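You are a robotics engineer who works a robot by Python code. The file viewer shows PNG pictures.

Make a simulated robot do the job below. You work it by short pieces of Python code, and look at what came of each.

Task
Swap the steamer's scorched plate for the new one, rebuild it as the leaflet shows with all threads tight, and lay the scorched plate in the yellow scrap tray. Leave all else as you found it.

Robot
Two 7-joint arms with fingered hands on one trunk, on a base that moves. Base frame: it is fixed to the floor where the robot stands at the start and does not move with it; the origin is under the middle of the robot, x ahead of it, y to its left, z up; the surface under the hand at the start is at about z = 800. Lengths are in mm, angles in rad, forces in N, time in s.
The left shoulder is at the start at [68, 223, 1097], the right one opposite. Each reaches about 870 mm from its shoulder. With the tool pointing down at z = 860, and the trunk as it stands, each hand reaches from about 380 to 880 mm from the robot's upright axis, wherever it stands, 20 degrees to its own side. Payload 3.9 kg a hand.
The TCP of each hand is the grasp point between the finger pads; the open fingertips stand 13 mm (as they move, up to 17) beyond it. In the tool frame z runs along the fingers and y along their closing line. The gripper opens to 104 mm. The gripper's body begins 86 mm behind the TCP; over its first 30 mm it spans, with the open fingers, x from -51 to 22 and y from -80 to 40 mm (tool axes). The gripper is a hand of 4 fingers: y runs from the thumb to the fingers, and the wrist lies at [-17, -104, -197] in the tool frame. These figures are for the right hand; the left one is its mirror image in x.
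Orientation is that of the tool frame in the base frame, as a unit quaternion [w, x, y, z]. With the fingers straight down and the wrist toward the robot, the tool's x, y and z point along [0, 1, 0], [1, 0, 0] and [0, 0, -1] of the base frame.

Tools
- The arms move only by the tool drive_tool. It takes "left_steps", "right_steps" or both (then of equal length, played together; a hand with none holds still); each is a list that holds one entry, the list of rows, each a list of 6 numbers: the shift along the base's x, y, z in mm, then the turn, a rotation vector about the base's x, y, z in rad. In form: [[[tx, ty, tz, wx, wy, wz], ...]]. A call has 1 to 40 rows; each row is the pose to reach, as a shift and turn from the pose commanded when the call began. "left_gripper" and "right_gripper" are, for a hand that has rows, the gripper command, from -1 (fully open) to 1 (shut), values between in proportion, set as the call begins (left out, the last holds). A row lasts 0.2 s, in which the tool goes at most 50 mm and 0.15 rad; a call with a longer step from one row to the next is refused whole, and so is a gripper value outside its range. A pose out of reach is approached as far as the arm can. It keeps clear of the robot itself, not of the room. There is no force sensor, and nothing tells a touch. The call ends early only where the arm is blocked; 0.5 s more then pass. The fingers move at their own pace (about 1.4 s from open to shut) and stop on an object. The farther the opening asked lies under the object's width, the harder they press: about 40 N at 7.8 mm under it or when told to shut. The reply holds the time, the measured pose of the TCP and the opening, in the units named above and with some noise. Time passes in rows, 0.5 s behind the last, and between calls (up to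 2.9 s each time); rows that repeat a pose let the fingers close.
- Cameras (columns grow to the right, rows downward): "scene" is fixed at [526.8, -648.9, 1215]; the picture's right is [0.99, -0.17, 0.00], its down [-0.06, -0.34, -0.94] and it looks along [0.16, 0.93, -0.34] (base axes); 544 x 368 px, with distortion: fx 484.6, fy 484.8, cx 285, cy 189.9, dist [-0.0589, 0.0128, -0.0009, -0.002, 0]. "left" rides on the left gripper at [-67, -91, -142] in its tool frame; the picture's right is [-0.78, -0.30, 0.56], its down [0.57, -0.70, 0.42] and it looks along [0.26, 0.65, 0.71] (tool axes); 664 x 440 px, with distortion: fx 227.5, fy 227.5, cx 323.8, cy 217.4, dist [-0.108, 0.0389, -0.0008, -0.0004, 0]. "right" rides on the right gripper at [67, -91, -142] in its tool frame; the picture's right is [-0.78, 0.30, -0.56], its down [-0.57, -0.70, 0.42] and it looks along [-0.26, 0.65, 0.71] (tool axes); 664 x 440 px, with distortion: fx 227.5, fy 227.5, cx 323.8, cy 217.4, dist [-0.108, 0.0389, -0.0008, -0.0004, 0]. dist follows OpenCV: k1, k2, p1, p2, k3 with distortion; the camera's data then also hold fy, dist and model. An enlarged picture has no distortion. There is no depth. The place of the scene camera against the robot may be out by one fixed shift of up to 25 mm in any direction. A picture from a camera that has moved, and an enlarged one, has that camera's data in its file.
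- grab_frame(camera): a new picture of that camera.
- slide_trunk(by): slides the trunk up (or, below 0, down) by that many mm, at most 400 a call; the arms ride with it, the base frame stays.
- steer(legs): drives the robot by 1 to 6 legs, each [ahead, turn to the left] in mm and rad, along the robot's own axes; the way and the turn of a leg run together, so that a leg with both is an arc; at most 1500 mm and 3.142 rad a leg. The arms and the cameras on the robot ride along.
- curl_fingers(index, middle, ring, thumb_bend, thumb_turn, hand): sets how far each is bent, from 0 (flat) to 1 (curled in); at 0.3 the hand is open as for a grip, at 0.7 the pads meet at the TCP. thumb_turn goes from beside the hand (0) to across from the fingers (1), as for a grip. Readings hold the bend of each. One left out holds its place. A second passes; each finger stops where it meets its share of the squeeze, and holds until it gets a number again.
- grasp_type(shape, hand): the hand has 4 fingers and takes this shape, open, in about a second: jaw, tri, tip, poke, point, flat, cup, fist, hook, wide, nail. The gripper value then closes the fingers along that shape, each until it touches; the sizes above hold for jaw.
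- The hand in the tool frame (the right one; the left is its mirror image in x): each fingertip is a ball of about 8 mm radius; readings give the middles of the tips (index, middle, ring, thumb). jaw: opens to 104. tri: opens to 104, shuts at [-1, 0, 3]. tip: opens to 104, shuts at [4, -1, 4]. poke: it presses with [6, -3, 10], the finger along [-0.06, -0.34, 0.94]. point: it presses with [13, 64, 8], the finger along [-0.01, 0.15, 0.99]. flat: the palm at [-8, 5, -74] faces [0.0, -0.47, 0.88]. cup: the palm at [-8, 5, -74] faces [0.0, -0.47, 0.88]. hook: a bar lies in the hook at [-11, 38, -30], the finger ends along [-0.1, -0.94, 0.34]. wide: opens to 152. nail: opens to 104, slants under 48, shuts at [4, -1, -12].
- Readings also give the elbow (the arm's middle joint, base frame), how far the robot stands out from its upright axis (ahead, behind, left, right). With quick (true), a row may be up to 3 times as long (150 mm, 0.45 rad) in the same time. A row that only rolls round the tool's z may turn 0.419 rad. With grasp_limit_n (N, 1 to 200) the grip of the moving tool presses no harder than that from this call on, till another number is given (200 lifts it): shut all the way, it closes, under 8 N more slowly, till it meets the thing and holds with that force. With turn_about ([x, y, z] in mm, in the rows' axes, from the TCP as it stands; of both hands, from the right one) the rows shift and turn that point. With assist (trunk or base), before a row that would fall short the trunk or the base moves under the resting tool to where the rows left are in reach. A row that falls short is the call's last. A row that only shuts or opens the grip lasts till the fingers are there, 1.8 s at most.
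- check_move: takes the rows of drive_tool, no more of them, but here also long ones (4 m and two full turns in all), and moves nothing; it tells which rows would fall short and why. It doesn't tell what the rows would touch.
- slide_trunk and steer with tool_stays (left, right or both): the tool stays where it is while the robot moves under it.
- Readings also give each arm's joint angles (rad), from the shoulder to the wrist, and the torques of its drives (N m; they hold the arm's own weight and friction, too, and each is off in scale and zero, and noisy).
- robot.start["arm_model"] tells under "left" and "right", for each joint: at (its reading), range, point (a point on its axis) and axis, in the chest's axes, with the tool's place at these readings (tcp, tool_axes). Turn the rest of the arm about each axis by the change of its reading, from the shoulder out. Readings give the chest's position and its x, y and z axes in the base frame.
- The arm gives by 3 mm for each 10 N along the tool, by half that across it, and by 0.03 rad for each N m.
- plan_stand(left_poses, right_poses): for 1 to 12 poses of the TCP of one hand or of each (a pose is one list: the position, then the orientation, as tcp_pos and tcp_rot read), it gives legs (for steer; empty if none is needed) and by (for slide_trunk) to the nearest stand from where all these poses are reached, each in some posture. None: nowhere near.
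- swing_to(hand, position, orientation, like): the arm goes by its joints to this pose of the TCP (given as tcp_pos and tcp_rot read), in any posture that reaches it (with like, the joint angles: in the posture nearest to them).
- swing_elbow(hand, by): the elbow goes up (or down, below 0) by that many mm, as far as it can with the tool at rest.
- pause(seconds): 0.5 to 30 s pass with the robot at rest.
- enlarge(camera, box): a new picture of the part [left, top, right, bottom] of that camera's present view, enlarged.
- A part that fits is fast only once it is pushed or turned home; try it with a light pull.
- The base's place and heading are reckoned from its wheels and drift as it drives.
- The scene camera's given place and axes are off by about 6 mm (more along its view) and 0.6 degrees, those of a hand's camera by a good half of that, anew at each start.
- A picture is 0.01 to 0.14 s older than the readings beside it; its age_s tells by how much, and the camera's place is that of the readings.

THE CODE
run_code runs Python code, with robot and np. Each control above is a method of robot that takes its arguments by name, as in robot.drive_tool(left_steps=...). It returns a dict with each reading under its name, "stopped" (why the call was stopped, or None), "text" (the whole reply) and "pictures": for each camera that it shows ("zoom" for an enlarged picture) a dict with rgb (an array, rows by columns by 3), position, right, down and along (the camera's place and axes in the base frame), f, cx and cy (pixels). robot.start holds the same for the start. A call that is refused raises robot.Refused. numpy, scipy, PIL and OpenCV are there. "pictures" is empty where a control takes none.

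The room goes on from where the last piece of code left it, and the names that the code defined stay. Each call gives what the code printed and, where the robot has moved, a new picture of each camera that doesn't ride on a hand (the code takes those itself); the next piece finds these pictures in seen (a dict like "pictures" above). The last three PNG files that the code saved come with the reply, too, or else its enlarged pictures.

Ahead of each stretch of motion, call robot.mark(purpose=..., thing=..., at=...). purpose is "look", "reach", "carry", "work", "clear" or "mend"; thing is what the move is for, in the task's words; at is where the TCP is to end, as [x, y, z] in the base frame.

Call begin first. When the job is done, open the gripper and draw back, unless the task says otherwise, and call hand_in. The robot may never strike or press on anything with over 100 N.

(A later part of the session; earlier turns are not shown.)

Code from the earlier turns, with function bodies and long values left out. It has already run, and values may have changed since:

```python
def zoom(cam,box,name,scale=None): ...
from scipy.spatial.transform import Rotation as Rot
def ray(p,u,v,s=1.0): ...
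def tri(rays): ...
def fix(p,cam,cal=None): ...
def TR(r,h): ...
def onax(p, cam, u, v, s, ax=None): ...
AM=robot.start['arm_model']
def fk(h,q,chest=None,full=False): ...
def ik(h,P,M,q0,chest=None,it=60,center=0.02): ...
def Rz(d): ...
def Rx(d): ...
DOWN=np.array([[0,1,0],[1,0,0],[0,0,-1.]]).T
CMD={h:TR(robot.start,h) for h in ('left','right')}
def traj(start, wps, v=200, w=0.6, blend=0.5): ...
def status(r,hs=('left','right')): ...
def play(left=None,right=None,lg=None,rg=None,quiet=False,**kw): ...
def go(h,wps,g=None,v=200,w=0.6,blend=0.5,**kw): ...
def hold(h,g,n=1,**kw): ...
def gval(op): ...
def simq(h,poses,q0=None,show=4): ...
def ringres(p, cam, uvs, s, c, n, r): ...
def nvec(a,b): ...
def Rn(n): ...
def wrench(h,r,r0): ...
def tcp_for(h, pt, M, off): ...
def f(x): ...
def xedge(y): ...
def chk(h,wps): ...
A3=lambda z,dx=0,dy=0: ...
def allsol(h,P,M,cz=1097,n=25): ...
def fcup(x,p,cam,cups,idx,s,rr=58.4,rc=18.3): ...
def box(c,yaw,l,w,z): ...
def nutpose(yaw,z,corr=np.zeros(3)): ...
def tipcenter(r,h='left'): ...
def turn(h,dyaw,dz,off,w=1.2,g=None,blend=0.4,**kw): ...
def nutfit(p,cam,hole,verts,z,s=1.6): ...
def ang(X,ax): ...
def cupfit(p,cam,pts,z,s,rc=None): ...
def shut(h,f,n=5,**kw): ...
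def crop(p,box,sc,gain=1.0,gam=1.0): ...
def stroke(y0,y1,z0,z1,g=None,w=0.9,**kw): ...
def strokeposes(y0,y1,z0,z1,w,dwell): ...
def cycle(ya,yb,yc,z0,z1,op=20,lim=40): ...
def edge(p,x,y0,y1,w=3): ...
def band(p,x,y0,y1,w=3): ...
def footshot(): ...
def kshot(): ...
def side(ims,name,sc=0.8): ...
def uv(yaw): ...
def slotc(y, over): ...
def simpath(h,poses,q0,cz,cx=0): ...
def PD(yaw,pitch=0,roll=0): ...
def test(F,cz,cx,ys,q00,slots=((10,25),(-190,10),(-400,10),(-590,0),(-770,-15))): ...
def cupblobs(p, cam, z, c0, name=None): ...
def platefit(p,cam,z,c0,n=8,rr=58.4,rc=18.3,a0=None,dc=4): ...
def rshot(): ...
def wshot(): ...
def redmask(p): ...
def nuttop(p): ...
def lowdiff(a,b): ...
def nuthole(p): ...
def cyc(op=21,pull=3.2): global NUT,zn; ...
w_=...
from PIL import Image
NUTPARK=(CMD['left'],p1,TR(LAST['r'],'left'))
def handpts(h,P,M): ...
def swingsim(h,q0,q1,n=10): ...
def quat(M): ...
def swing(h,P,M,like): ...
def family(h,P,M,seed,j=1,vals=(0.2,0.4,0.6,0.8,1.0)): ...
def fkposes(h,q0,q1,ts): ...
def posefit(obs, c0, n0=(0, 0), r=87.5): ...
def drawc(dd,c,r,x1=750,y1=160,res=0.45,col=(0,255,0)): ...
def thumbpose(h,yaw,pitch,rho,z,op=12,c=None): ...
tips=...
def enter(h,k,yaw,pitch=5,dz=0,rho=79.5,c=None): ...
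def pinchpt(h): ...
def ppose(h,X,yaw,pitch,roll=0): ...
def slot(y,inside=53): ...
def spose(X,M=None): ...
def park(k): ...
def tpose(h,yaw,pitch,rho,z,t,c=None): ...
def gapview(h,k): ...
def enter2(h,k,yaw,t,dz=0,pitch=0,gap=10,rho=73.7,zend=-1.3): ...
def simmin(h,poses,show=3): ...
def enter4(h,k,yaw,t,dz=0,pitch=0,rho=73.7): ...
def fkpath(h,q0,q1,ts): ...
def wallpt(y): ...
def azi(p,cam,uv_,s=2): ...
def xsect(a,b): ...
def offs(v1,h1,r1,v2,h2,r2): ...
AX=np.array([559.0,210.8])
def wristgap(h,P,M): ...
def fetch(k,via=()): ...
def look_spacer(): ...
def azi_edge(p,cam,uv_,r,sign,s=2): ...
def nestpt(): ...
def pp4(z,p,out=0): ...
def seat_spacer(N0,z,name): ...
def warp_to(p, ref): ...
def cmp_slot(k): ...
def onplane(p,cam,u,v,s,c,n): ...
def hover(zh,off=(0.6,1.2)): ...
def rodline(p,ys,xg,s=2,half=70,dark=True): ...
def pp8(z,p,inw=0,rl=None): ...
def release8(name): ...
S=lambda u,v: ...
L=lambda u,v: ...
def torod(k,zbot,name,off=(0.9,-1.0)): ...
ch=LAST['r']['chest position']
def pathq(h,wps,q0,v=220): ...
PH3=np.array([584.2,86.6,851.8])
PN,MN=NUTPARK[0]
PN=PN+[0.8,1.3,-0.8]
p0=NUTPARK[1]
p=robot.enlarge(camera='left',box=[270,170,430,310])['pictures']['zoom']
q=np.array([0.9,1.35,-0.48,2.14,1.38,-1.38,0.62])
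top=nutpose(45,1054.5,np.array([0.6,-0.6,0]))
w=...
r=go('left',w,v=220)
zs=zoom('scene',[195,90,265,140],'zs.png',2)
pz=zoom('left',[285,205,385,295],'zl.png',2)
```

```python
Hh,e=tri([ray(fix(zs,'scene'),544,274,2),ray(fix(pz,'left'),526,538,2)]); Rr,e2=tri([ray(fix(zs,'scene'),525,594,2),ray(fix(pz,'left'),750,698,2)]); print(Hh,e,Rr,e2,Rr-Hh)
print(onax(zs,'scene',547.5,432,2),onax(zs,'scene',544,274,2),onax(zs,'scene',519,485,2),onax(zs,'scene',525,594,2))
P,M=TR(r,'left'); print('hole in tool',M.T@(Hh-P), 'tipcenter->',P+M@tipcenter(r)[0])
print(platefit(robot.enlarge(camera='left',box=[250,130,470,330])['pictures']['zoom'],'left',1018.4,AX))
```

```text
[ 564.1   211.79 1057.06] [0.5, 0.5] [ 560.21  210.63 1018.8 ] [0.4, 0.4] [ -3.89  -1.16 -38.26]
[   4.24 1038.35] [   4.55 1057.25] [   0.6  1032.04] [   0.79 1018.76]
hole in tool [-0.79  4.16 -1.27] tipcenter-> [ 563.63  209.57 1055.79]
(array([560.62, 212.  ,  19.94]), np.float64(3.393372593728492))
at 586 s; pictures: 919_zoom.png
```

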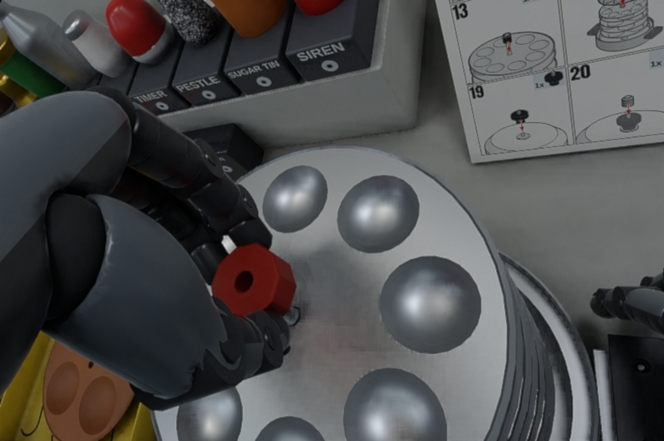

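```python
P0,M0=CMD['left']
r=go('left',[(P0+[-3.6,-1.0,-4],M0,20)],blend=0.3); print(r['left_fingertips'])
zs=zoom('scene',[195,90,265,140],'zs.png',2); pz=zoom('left',[285,205,385,295],'zl.png',2)
```

```text
left P [ 556.8  207.9 1051.3] err [-0.3 -0.7  0.8] [-0.2  0.1  0.1] open 23.6 q [1.49, 1.27, -1.13, 2.13, 1.24, -1.86, 1.87] elbow [275.2, 430.7, 1181.8]
t 587.1 chest [-0.1, -0.2, 1102.4] stopped None
[[-8.5, 22.2, 3.6], [10.6, 19.0, 3.7], [30.2, -3.5, -64.1], [0.1, -18.6, 1.2]]
7.39 times; it has an f, cx and cy of its own (371, 544, 3)
4.80 times; it has an f, cx and cy of its own (441, 664, 3)
at 587 s; pictures: scene, zs.png, zl.png
```

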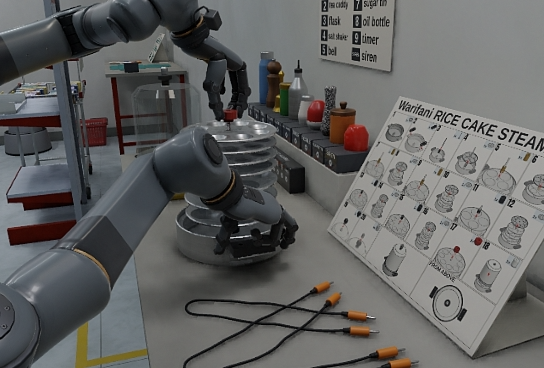

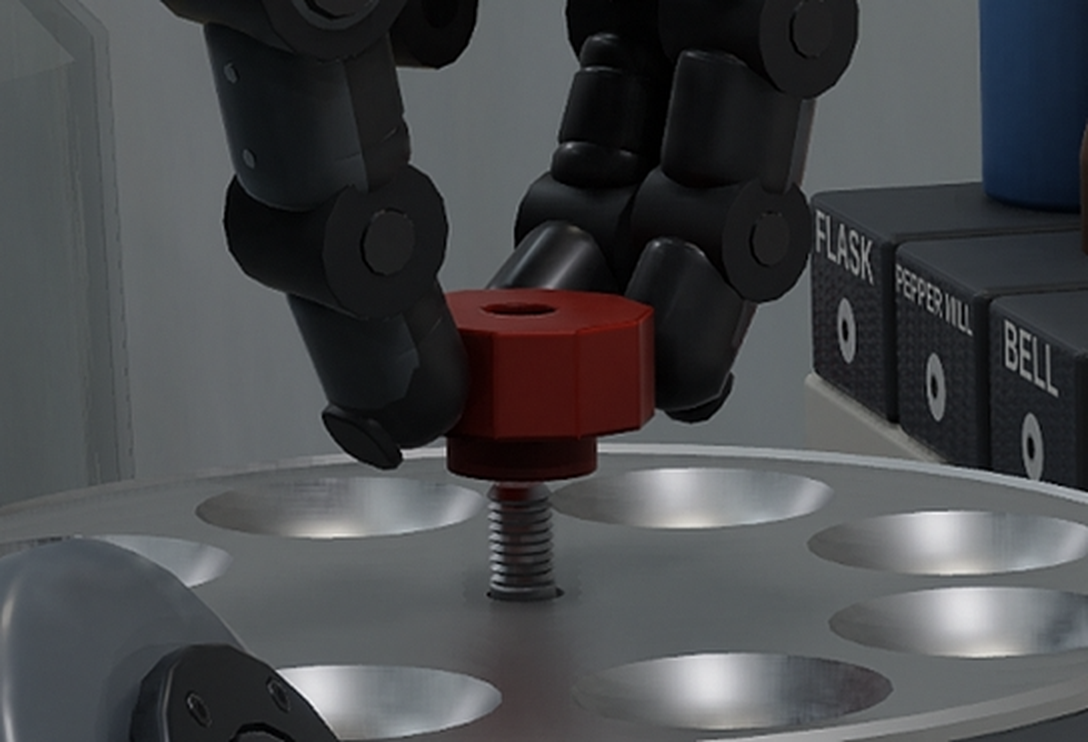

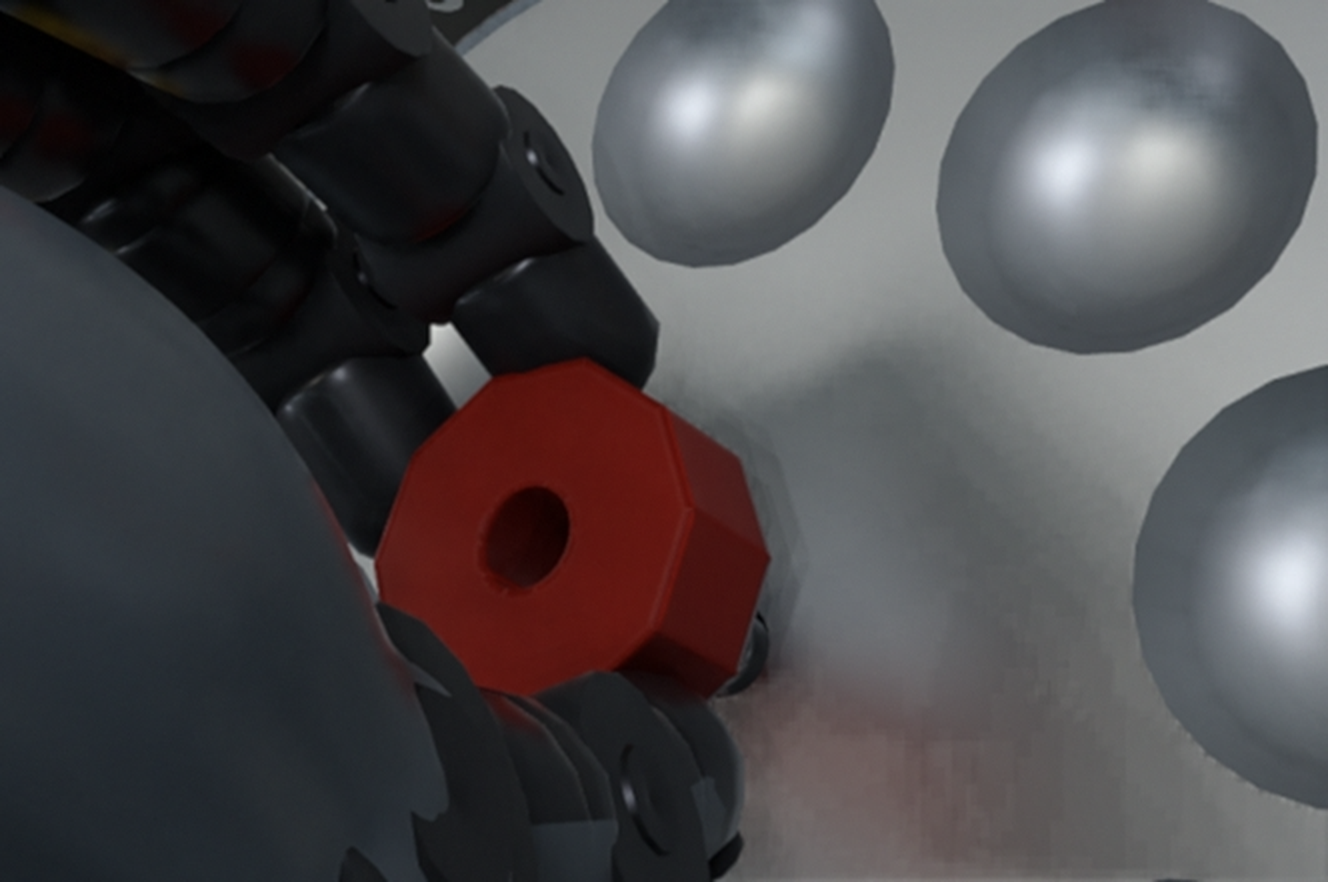

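```python
Hh,e=tri([ray(fix(zs,'scene'),518,308.5,2),ray(fix(pz,'left'),526,538,2)]); Rr,e2=tri([ray(fix(zs,'scene'),525,594,2),ray(fix(pz,'left'),726,653,2)]); print(Hh,e,Rr,e2,Rr-Hh)
d=(Rr-Hh)[:2]+[0.25,0]; assert np.linalg.norm(d)<1.5
P0,M0=CMD['left']; print(P0)
r=go('left',[(P0+[d[0],d[1],-0.7],M0,8),(P0+[d[0],d[1],-8],M0,12)],blend=0.3); print(r['left_fingertips'])
zs=zoom('scene',[195,90,265,140],'zs.png',2); pz=zoom('left',[285,205,385,295],'zl.png',1)
```

```text
[ 559.99  210.86 1053.17] [0.3, 0.3] [ 559.25  211.4  1018.59] [0.6, 0.6] [ -0.75   0.54 -34.58]
[ 557.06  208.56 1050.5 ]
left P [ 557.1  209.1 1043.3] err [ 0.5 -0.   0.8] [-0.2  0.2  0.1] open 23.1 q [1.47, 1.27, -1.14, 2.14, 1.22, -1.85, 1.88] elbow [275.0, 431.9, 1179.2]
t 588.6 chest [-0.2, -0.2, 1102.4] stopped None
[[-8.5, 22.2, 3.6], [10.7, 19.7, 4.0], [30.2, -3.5, -64.1], [0.1, -18.6, 1.2]]
7.39 times; it has an f, cx and cy of its own (371, 544, 3)
4.80 times; it has an f, cx and cy of its own (441, 664, 3)
at 589 s; pictures: scene, zs.png, zl.png
```

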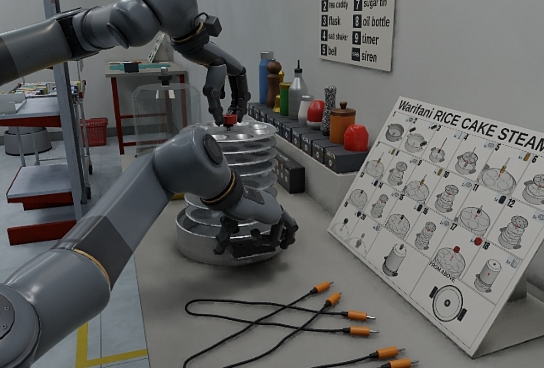

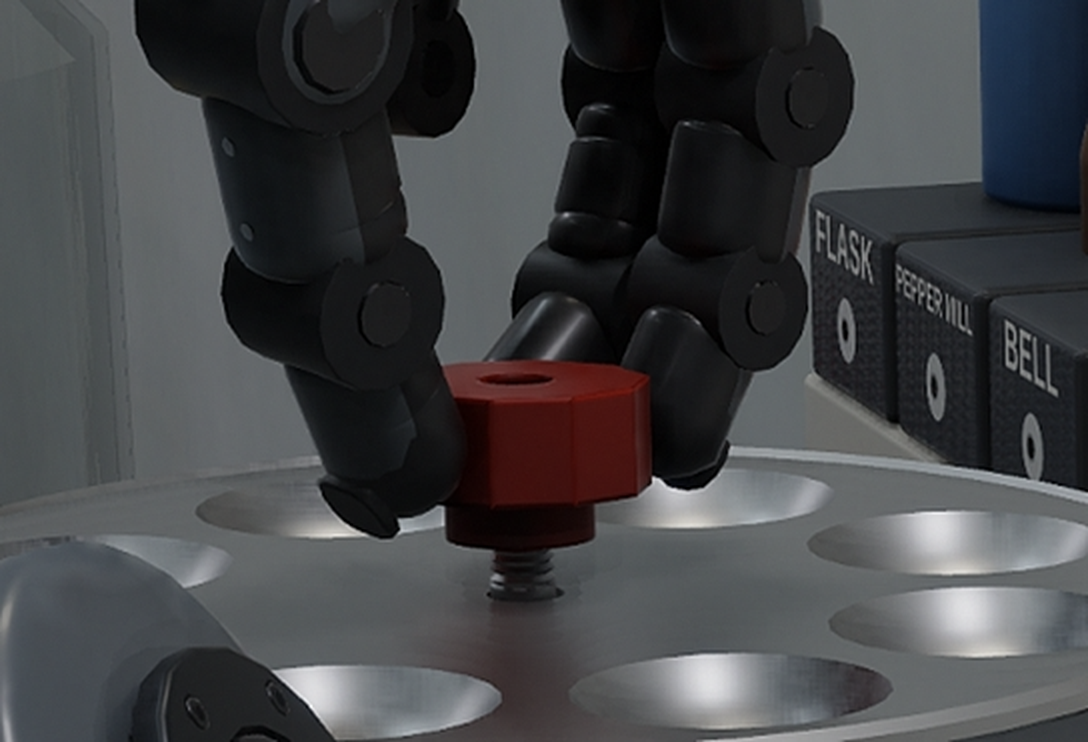

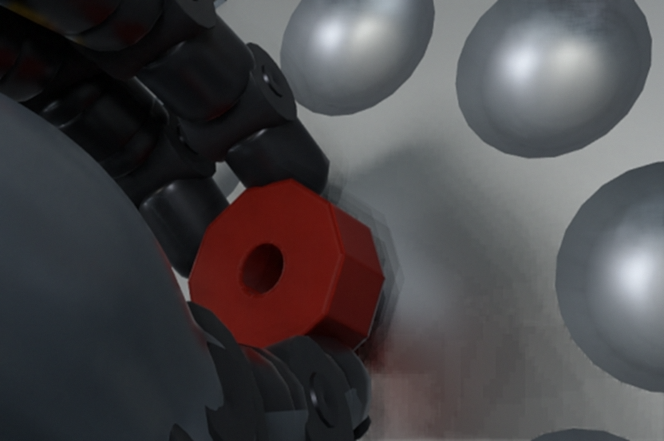

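```python
robot.mark(purpose='work',thing='red nut',at=[*map(float,AX),1038.])
CORR=np.array([0.8,-0.8,0])
P0,M0=CMD['left']; off=np.array([-1.9,3.0,0]); C=P0+M0@off; print(C)
w=[]
for k in range(1,15):
    Mk=Rz(45-135*k/14)@DOWN; w.append((C+[0,0,-min(3.2,1.2*k)-0.6*k/14]-Mk@off,Mk))
r=go('left',w,v=60,w=1.0,blend=0.4); print(r['left_fingertips'],tipcenter(r)); k1=kshot()
def sposes(y0,y1,z0,z1,w,dwell):
    n=max(2,int(abs(y1-y0)/10))
    return [CMD['left']]*dwell+traj(CMD['left'],[nutpose(y0+(y1-y0)*k/n,z0+(z1-z0)*k/n,CORR) for k in range(1,n+1)],v=60,w=w,blend=0.4)
zn=1041.5
r=play(left=sposes(-90,45,1040,zn,1.5,3),lg=gval(44))
w_=wshot(); print(nuthole(w_)); Image.fromarray(w_['rgb']).resize((1088,742),Image.LANCZOS).save('zs.png'); k2=kshot(); Image.fromarray(np.concatenate([k1['rgb'],k2['rgb']],1)).save('zl.png')
```

```text
[ 560.03  209.88 1042.5 ]
left P [ 561.2  211.9 1039.1] err [-0.7 -1.   0.4] [-0.7 -0.1  0.2] open 24.0 q [1.26, 1.3, -0.83, 1.63, 2.2, -1.46, -0.87] elbow [260.3, 452.2, 1154.1]
t 591.7 chest [-0.1, 0.7, 1105.3] stopped None
[[-8.5, 22.2, 3.6], [11.1, 19.0, 4.5], [30.2, -3.5, -64.1], [0.1, -18.6, 1.2]] (array([-1.68,  2.33,  0.  ]), np.float64(21.006380642509995), np.float64(3.0999999999999996))
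Traceback (most recent call last):
  File "code259", line 12, in <module>
    r=play(left=sposes(-90,45,1040,zn,1.5,3),lg=gval(44))
  File "code13", line 40, in play
    r=robot.drive_tool(**a); LAST['r']=r
Refused: row 5 steps farther than a row can; nothing moved
at 592 s; pictures: scene, 929_zoom.png
```

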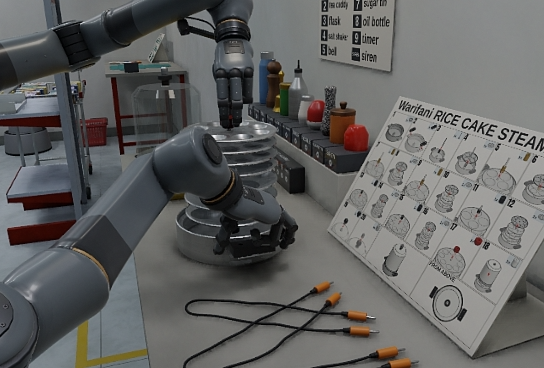

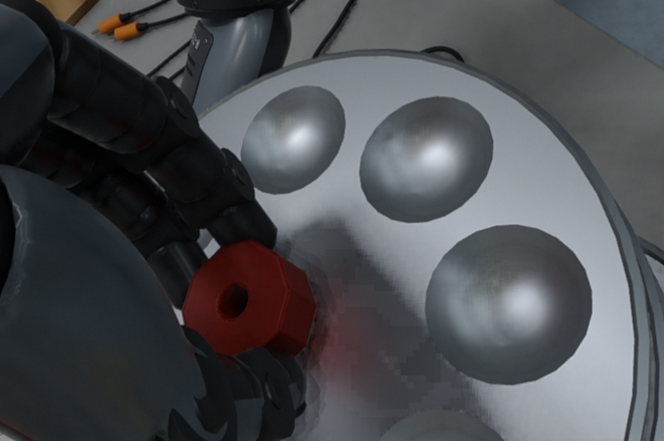

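```python
def sposes(y0,y1,z0,z1,w,dwell,corr=None):
    corr=CORR if corr is None else corr
    n=max(2,int(abs(y1-y0)/10)); e0=CMD['left'][0]-nutpose(y0,z0,corr)[0]
    return [CMD['left']]*dwell+traj(CMD['left'],[nutpose(y0+(y1-y0)*k/n,z0+(z1-z0)*k/n,corr+e0*(1-k/n)) for k in range(1,n+1)],v=60,w=w,blend=0.4)
zn=1041.5
r=play(left=sposes(-90,45,1039,zn,1.4,3),lg=gval(44))
w_=wshot(); print(nuthole(w_)); k2=kshot(); Image.fromarray(w_['rgb']).resize((1088,742),Image.LANCZOS).save('zs.png'); Image.fromarray(k2['rgb']).save('zl.png'); print(r['left_fingertips'])
```

```text
left P [ 561.6  209.8 1042.2] err [0.7 0.4 0.7] [0.3 0.2 0.2] open 43.5 q [1.48, 1.26, -1.15, 2.13, 1.21, -1.85, 1.88] elbow [277.2, 433.7, 1181.8]
t 596.0 chest [0.4, -0.3, 1102.7] stopped None
[   2.44 1041.97]
[[-9.1, 30.7, 4.1], [11.3, 30.2, 4.4], [29.6, -7.3, -55.1], [-0.1, -29.6, 1.9]]
at 596 s; pictures: scene, zs.png, zl.png
```

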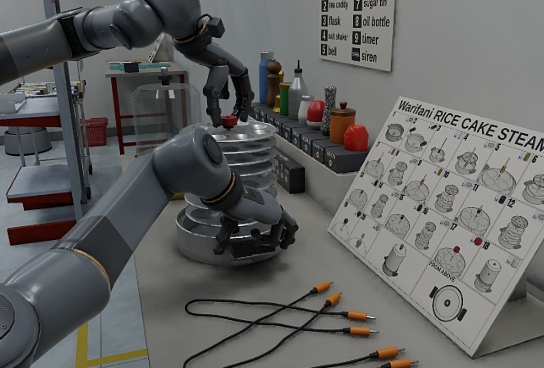

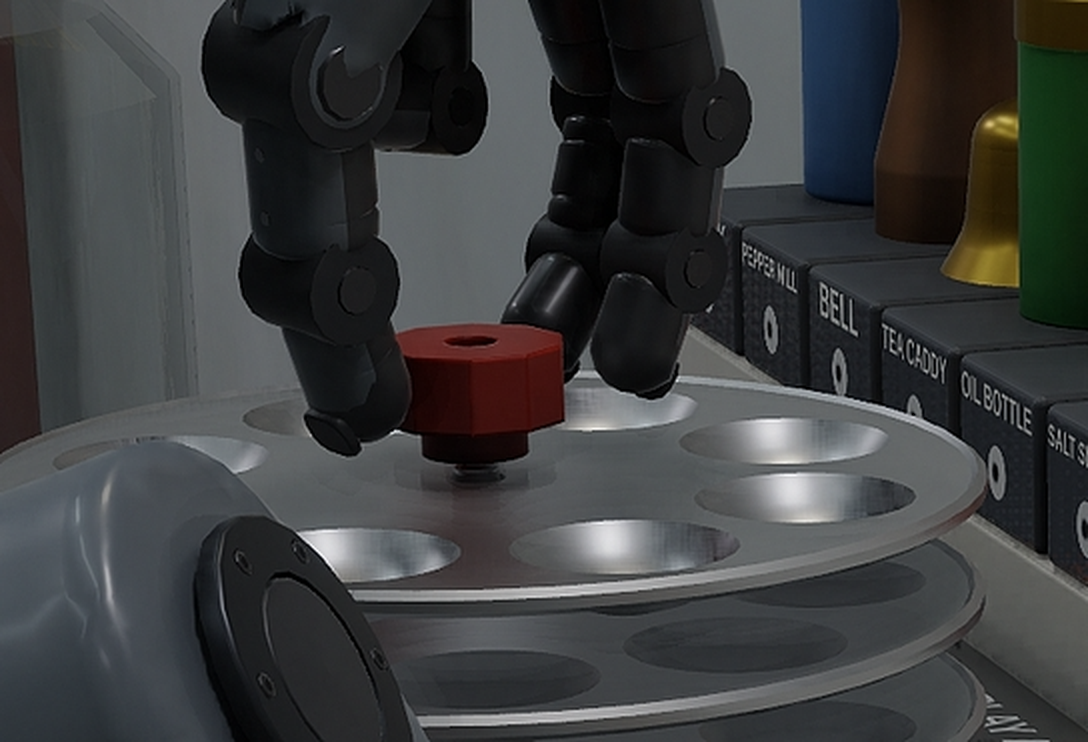

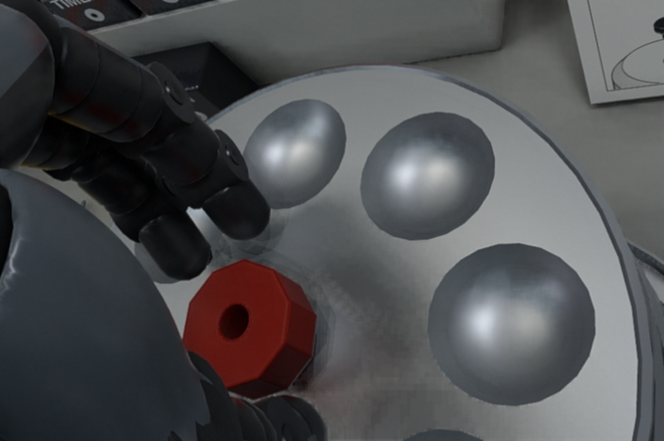

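```python
def nuthole(p):
    a=p['rgb'].astype(float)[...,0]; m=redmask(p); v0=np.median([np.argmax(m[60:230,i]) for i in range(228,245)])+60
    sub=a[int(v0)+3:int(v0)+14,218:254]; wgt=np.clip(np.median(sub)*0.7-sub,0,None); yy,xx=np.mgrid[:sub.shape[0],:sub.shape[1]]
    return onax(p,'scene',218+(xx*wgt).sum()/wgt.sum(),int(v0)+3+(yy*wgt).sum()/wgt.sum(),1)
print(nuthole(w_)); TOPS=[nuthole(w_)[1]]; NUT=135
def cw(op=21,push=1.5,wt=1.3):
    global zn,NUT
    r=play(left=sposes(45,-90,zn,zn-push,wt,2),lg=gval(op),quiet=True); NUT+=135; o=r['left_opening']; c=tipcenter(r)[0][:2]; k1=kshot()
    r=play(left=sposes(-90,45,zn-push,zn-0.45,1.5,2),lg=gval(43),quiet=True); zn-=0.45
    w=wshot(); k=kshot(); h=nuthole(w); TOPS.append(h[1])
    print(NUT,'top',h.round(2),'tcp',TR(r,'left')[0],'open',o,c,'p7',platefit(k,'left',1018.4,AX+[1,1])[0].round(1),'t',r['clock'])
    return w,k,k1
out=[cw() for i in range(2)]
Image.fromarray(np.concatenate([o[0]['rgb'] for o in out],1)).save('zs.png'); Image.fromarray(np.concatenate([np.concatenate([o[2]['rgb'],o[1]['rgb']],1) for o in out],0)).save('zl.png')
```

```text
[   0.99 1041.93]
270 top [   0.96 1041.47] tcp [ 560.8  209.1 1041.6] open 23.7 [0.09 0.27] p7 [559.1 213.1  19.6] t 603.7
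405 top [   1.17 1041.  ] tcp [ 560.5  208.4 1040.9] open 23.4 [ 1.46 -0.3 ] p7 [560.1 212.6  19.6] t 611.2
at 611 s; pictures: scene, zs.png, zl.png
```

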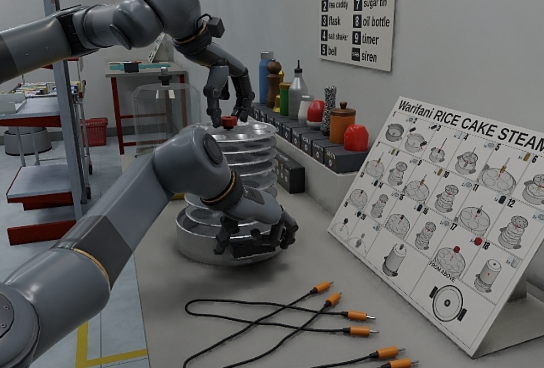

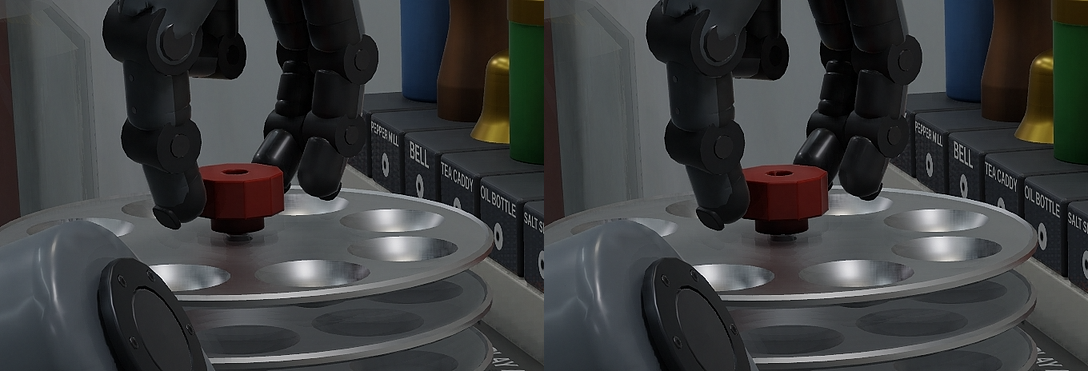

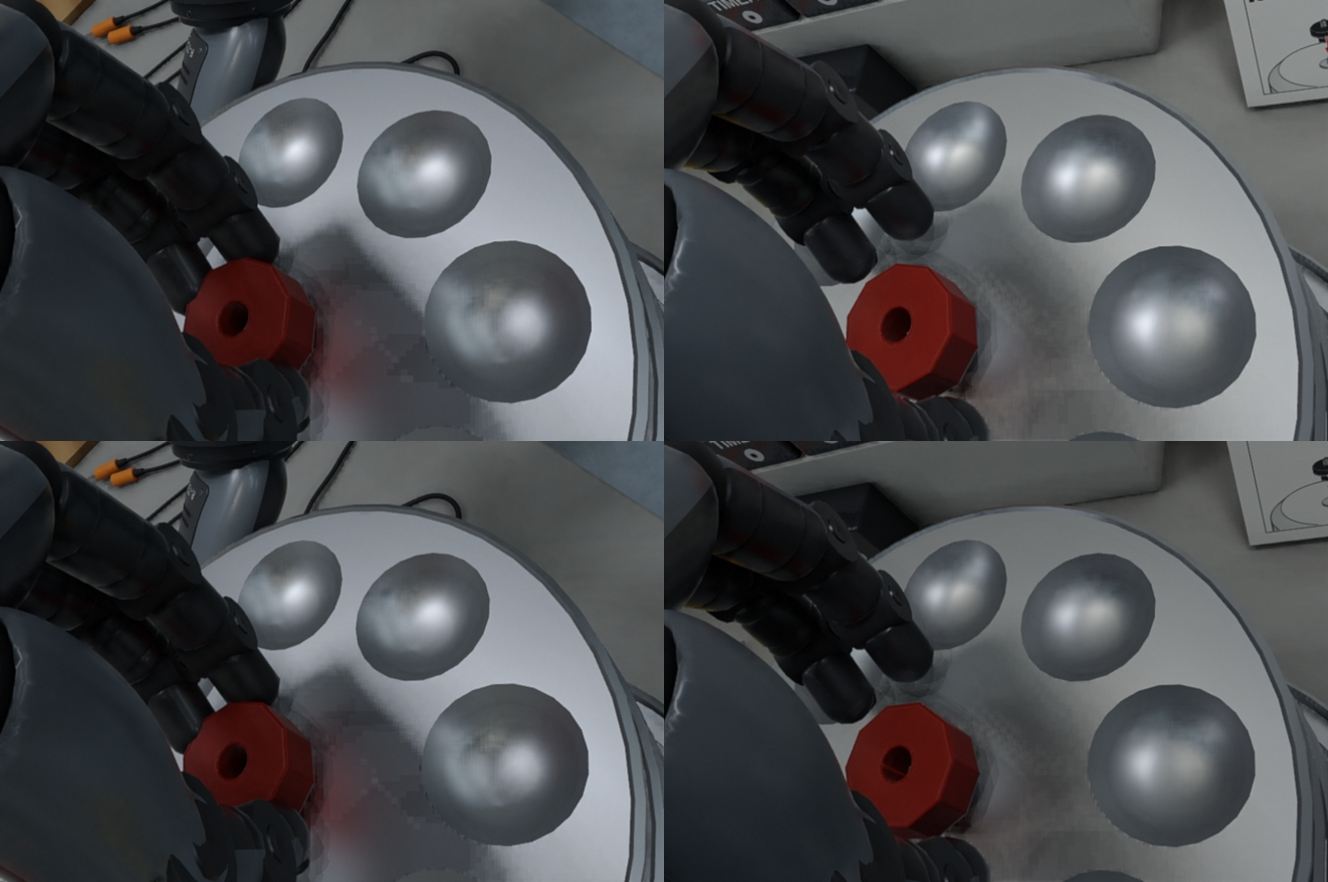

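```python
out=[]
for i in range(6):
    out.append(cw(push=0.6,wt=1.4))
    if abs(TOPS[-2]-TOPS[-1]-0.47)>0.25: print('odd step'); break
o=out[-1]; Image.fromarray(o[0]['rgb']).resize((1088,742),Image.LANCZOS).save('zs.png'); Image.fromarray(np.concatenate([o[2]['rgb'],o[1]['rgb']],1)).save('zl.png'); print(zn)
```

```text
540 top [   0.84 1040.57] tcp [ 559.9  209.2 1041.8] open 24.7 [-0.22  1.87] p7 [559.6 212.2  19.9] t 618.9
675 top [   1.01 1040.12] tcp [ 561.2  210.2 1038.6] open 23.0 [-0.25 -0.18] p7 [559.3 211.4  20. ] t 626.3
810 top [   0.9  1039.62] tcp [ 560.3  211.2 1040. ] open 24.4 [2.9  0.76] p7 [558.1 212.8  19.9] t 633.9
945 top [   0.95 1039.17] tcp [ 560.6  209.5 1038.3] open 22.3 [0.66 0.09] p7 [558.9 211.   19.8] t 641.9
1080 top [   0.82 1038.75] tcp [ 560.2  209.2 1038.3] open 24.6 [4.37 1.13] p7 [559.7 213.3  19.8] t 649.5
1215 top [   0.84 1038.25] tcp [ 560.3  209.9 1036.4] open 24.0 [3.43 0.56] p7 [559.3 211.1  19.8] t 657.1
1037.8999999999996
at 657 s; pictures: scene, zs.png, zl.png
```

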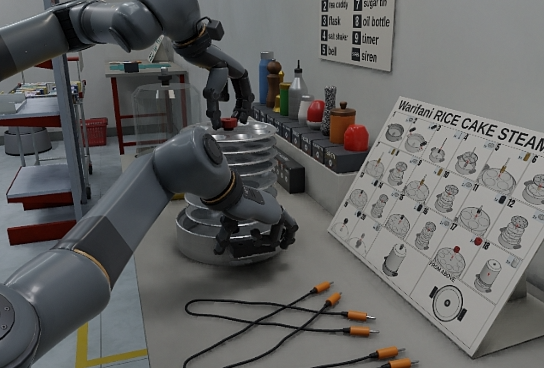

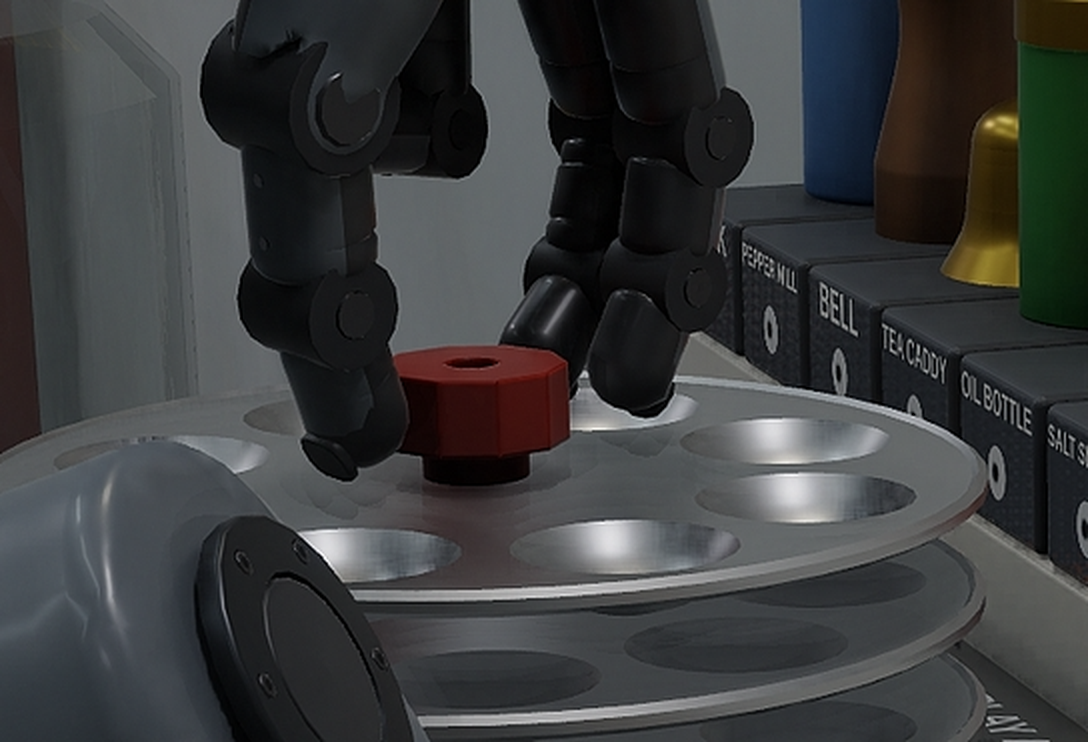

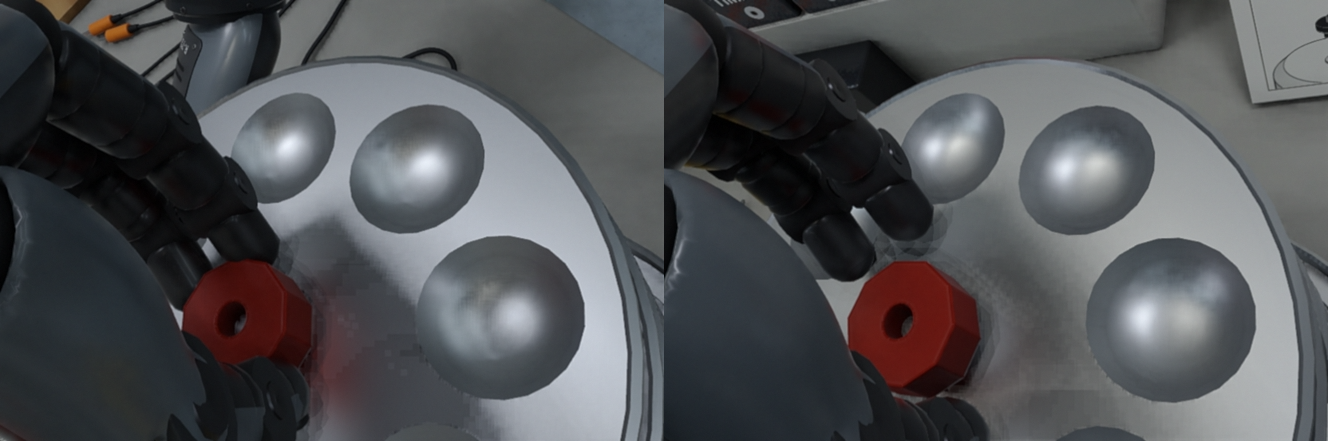

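```python
robot.mark(purpose='work',thing='pot handle',at=[*map(float,PH3)])
r=shut('right',22,3); print(tips('right'),TR(r,'right')[0])
w_=wshot(); print(nuthole(w_)); ZR0=rshot(); Image.fromarray(ZR0['rgb']).resize((1328,882),Image.LANCZOS).save('zr.png')
zs=zoom('scene',[190,190,320,280],'zs.png',2)
```

```text
shut right 64.3 [[11.5, 40.9, 4.0], [-11.1, 40.7, 4.3], [-30.2, -6.6, -61.7], [0.2, -40.9, 3.1]] t 659.1
[[621.81 108.1  852.45]
 [625.44  87.29 844.42]
 [586.35  38.82 899.92]
 [543.35  82.5  849.49]] [583.8  88.7 852.3]
[   0.9  1038.26]
4.11 times; it has an f, cx and cy of its own (371, 544, 3)
at 659 s; pictures: scene, zr.png, zs.png
```

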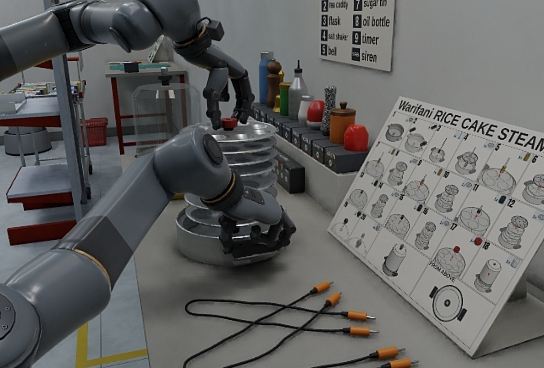

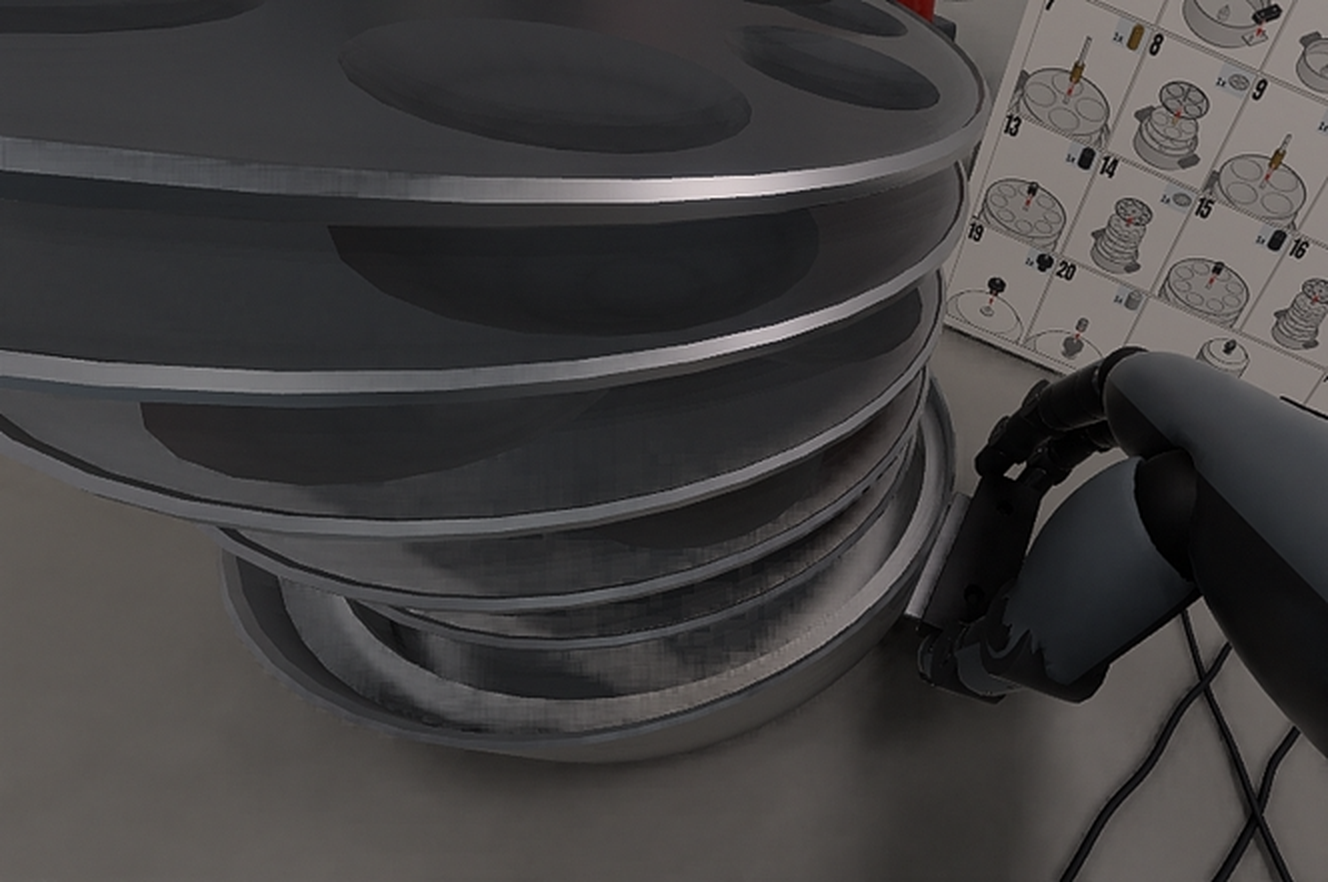

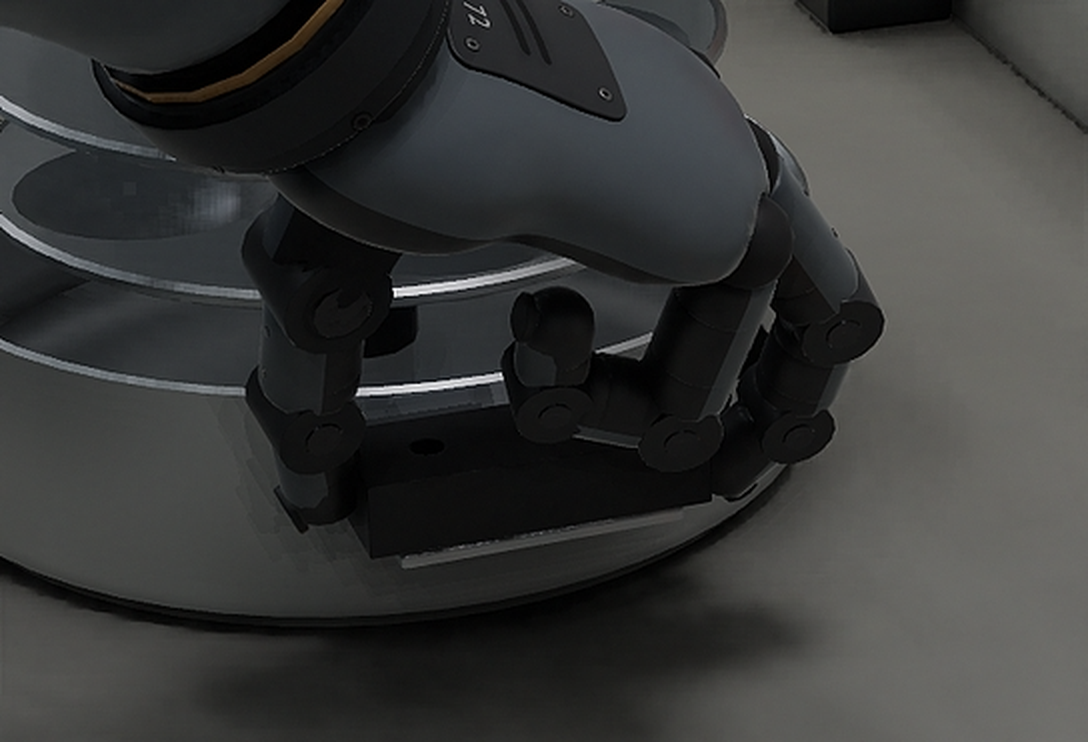

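```python
robot.mark(purpose='work',thing='red nut',at=[*map(float,AX),1037.])
zn=1038.0
out=[]
for i in range(2):
    out.append(cw(push=0.4,wt=1.3)); zr=rshot(); print('low',lowdiff(ZR0,zr)); zn=max(zn,1037.6)
    if abs(TOPS[-2]-TOPS[-1]-0.47)>0.2: print('odd step'); break
o=out[-1]; Image.fromarray(o[0]['rgb']).resize((1088,742),Image.LANCZOS).save('zs.png'); Image.fromarray(np.concatenate([o[2]['rgb'],o[1]['rgb']],1)).save('zl.png'); Image.fromarray(np.concatenate([ZR0['rgb'],zr['rgb']],1)).save('zr.png')
```

```text
1350 top [   1.05 1037.8 ] tcp [ 561.4  208.1 1037.3] open 24.1 [ 1.99 -0.1 ] p7 [559.1 212.5  19.8] t 667.0
low 0.029
1485 top [   1.24 1037.37] tcp [ 560.7  209.3 1036. ] open 23.6 [3.14 0.27] p7 [558.8 212.7  16.8] t 674.8
low 0.016
at 675 s; pictures: scene, zs.png, zl.png, zr.png
```

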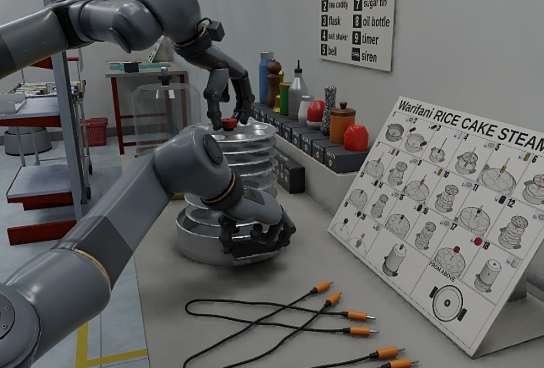

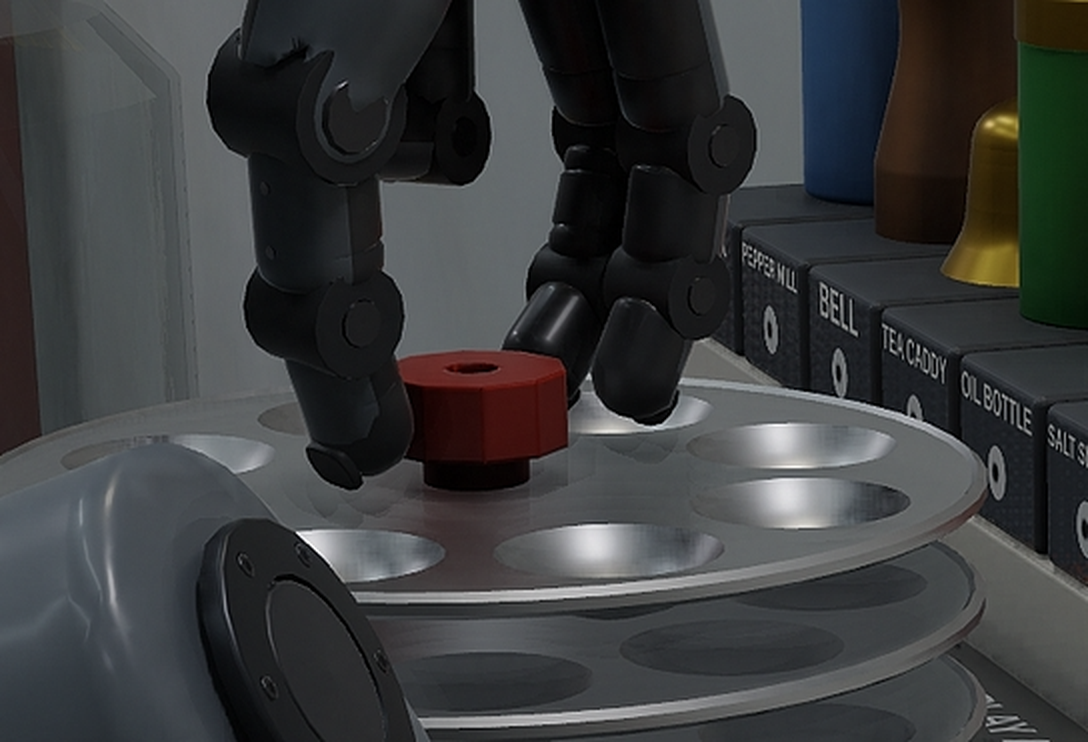

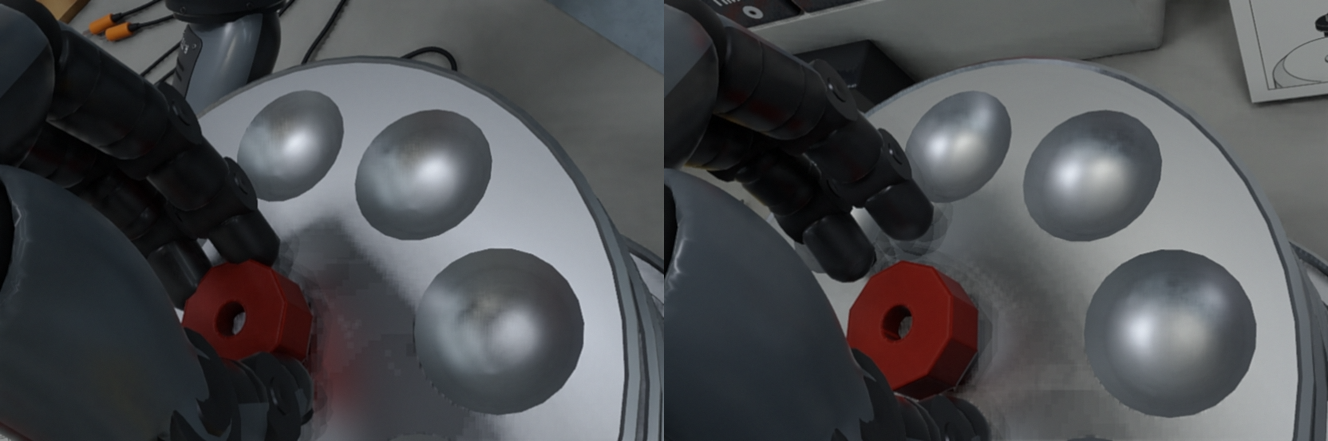

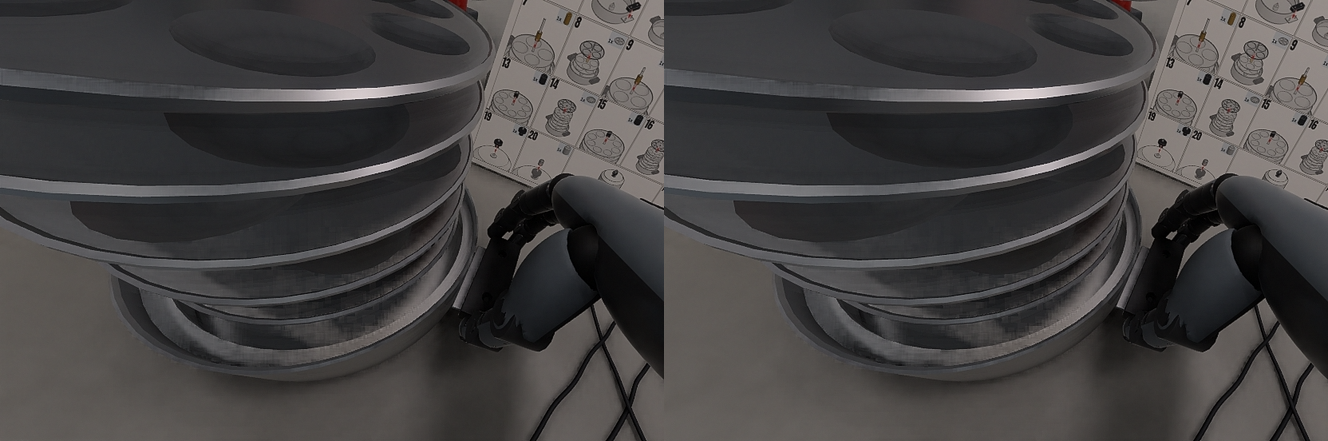

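```python
def nshot(): return robot.enlarge(camera='left',box=[295,225,385,295])['pictures']['zoom']
def yawerr(r,h='left'): return np.degrees(Rot.from_matrix(TR(r,h)[1]@CMD[h][1].T).as_rotvec()).round(2)
zn=1037.6
r=shut('left',40,2); print(yawerr(r),[k for k in r if 'torq' in k]); tk=[k for k in r if 'torq' in k and 'left' in k][0]; print(r[tk])
n0=nshot()
r=play(left=sposes(45,-15,zn,zn-0.2,0.6,0),quiet=True); print(yawerr(r),r[tk],r['left_fingertips'],TR(r,'left')[0],TR(r,'right')[0])
n1=nshot(); k=kshot(); w_=wshot(); zr=rshot()
print(platefit(k,'left',1018.4,AX+[1,1])[0].round(1),nuthole(w_),lowdiff(ZR0,zr))
Image.fromarray(np.concatenate([n0['rgb'],n1['rgb']],1)).save('zl.png'); Image.fromarray(np.concatenate([ZR0['rgb'],zr['rgb']],1)).save('zr.png'); Image.fromarray(w_['rgb']).resize((1088,742),Image.LANCZOS).save('zs.png')
```

```text
shut left 21.9 [[-7.8, 16.0, 3.0], [11.0, 16.9, 2.9], [30.5, -7.5, -57.8], [0.2, -22.2, 2.7]] t 676.5
[ 0.21 -0.09 -0.03] ['left_joint torques', 'right_joint torques']
[12.86, 3.99, 5.97, -1.98, -1.78, -0.37, -0.04]
[0.02 0.16 0.3 ] [11.93, 5.04, 6.77, -3.6, -2.38, 0.32, -0.28] [[-7.8, 16.0, 3.0], [11.0, 16.9, 2.9], [30.1, -4.1, -64.4], [-1.1, -20.3, 1.4]] [ 560.6  208.3 1035.9] [583.8  88.5 852.3]
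code261:4: RuntimeWarning: invalid value encountered in scalar divide
  return onax(p,'scene',218+(xx*wgt).sum()/wgt.sum(),int(v0)+3+(yy*wgt).sum()/wgt.sum(),1)
[561.5 212.1  10.3] [nan nan] 0.074
at 679 s; pictures: scene, zl.png, zr.png, zs.png
```

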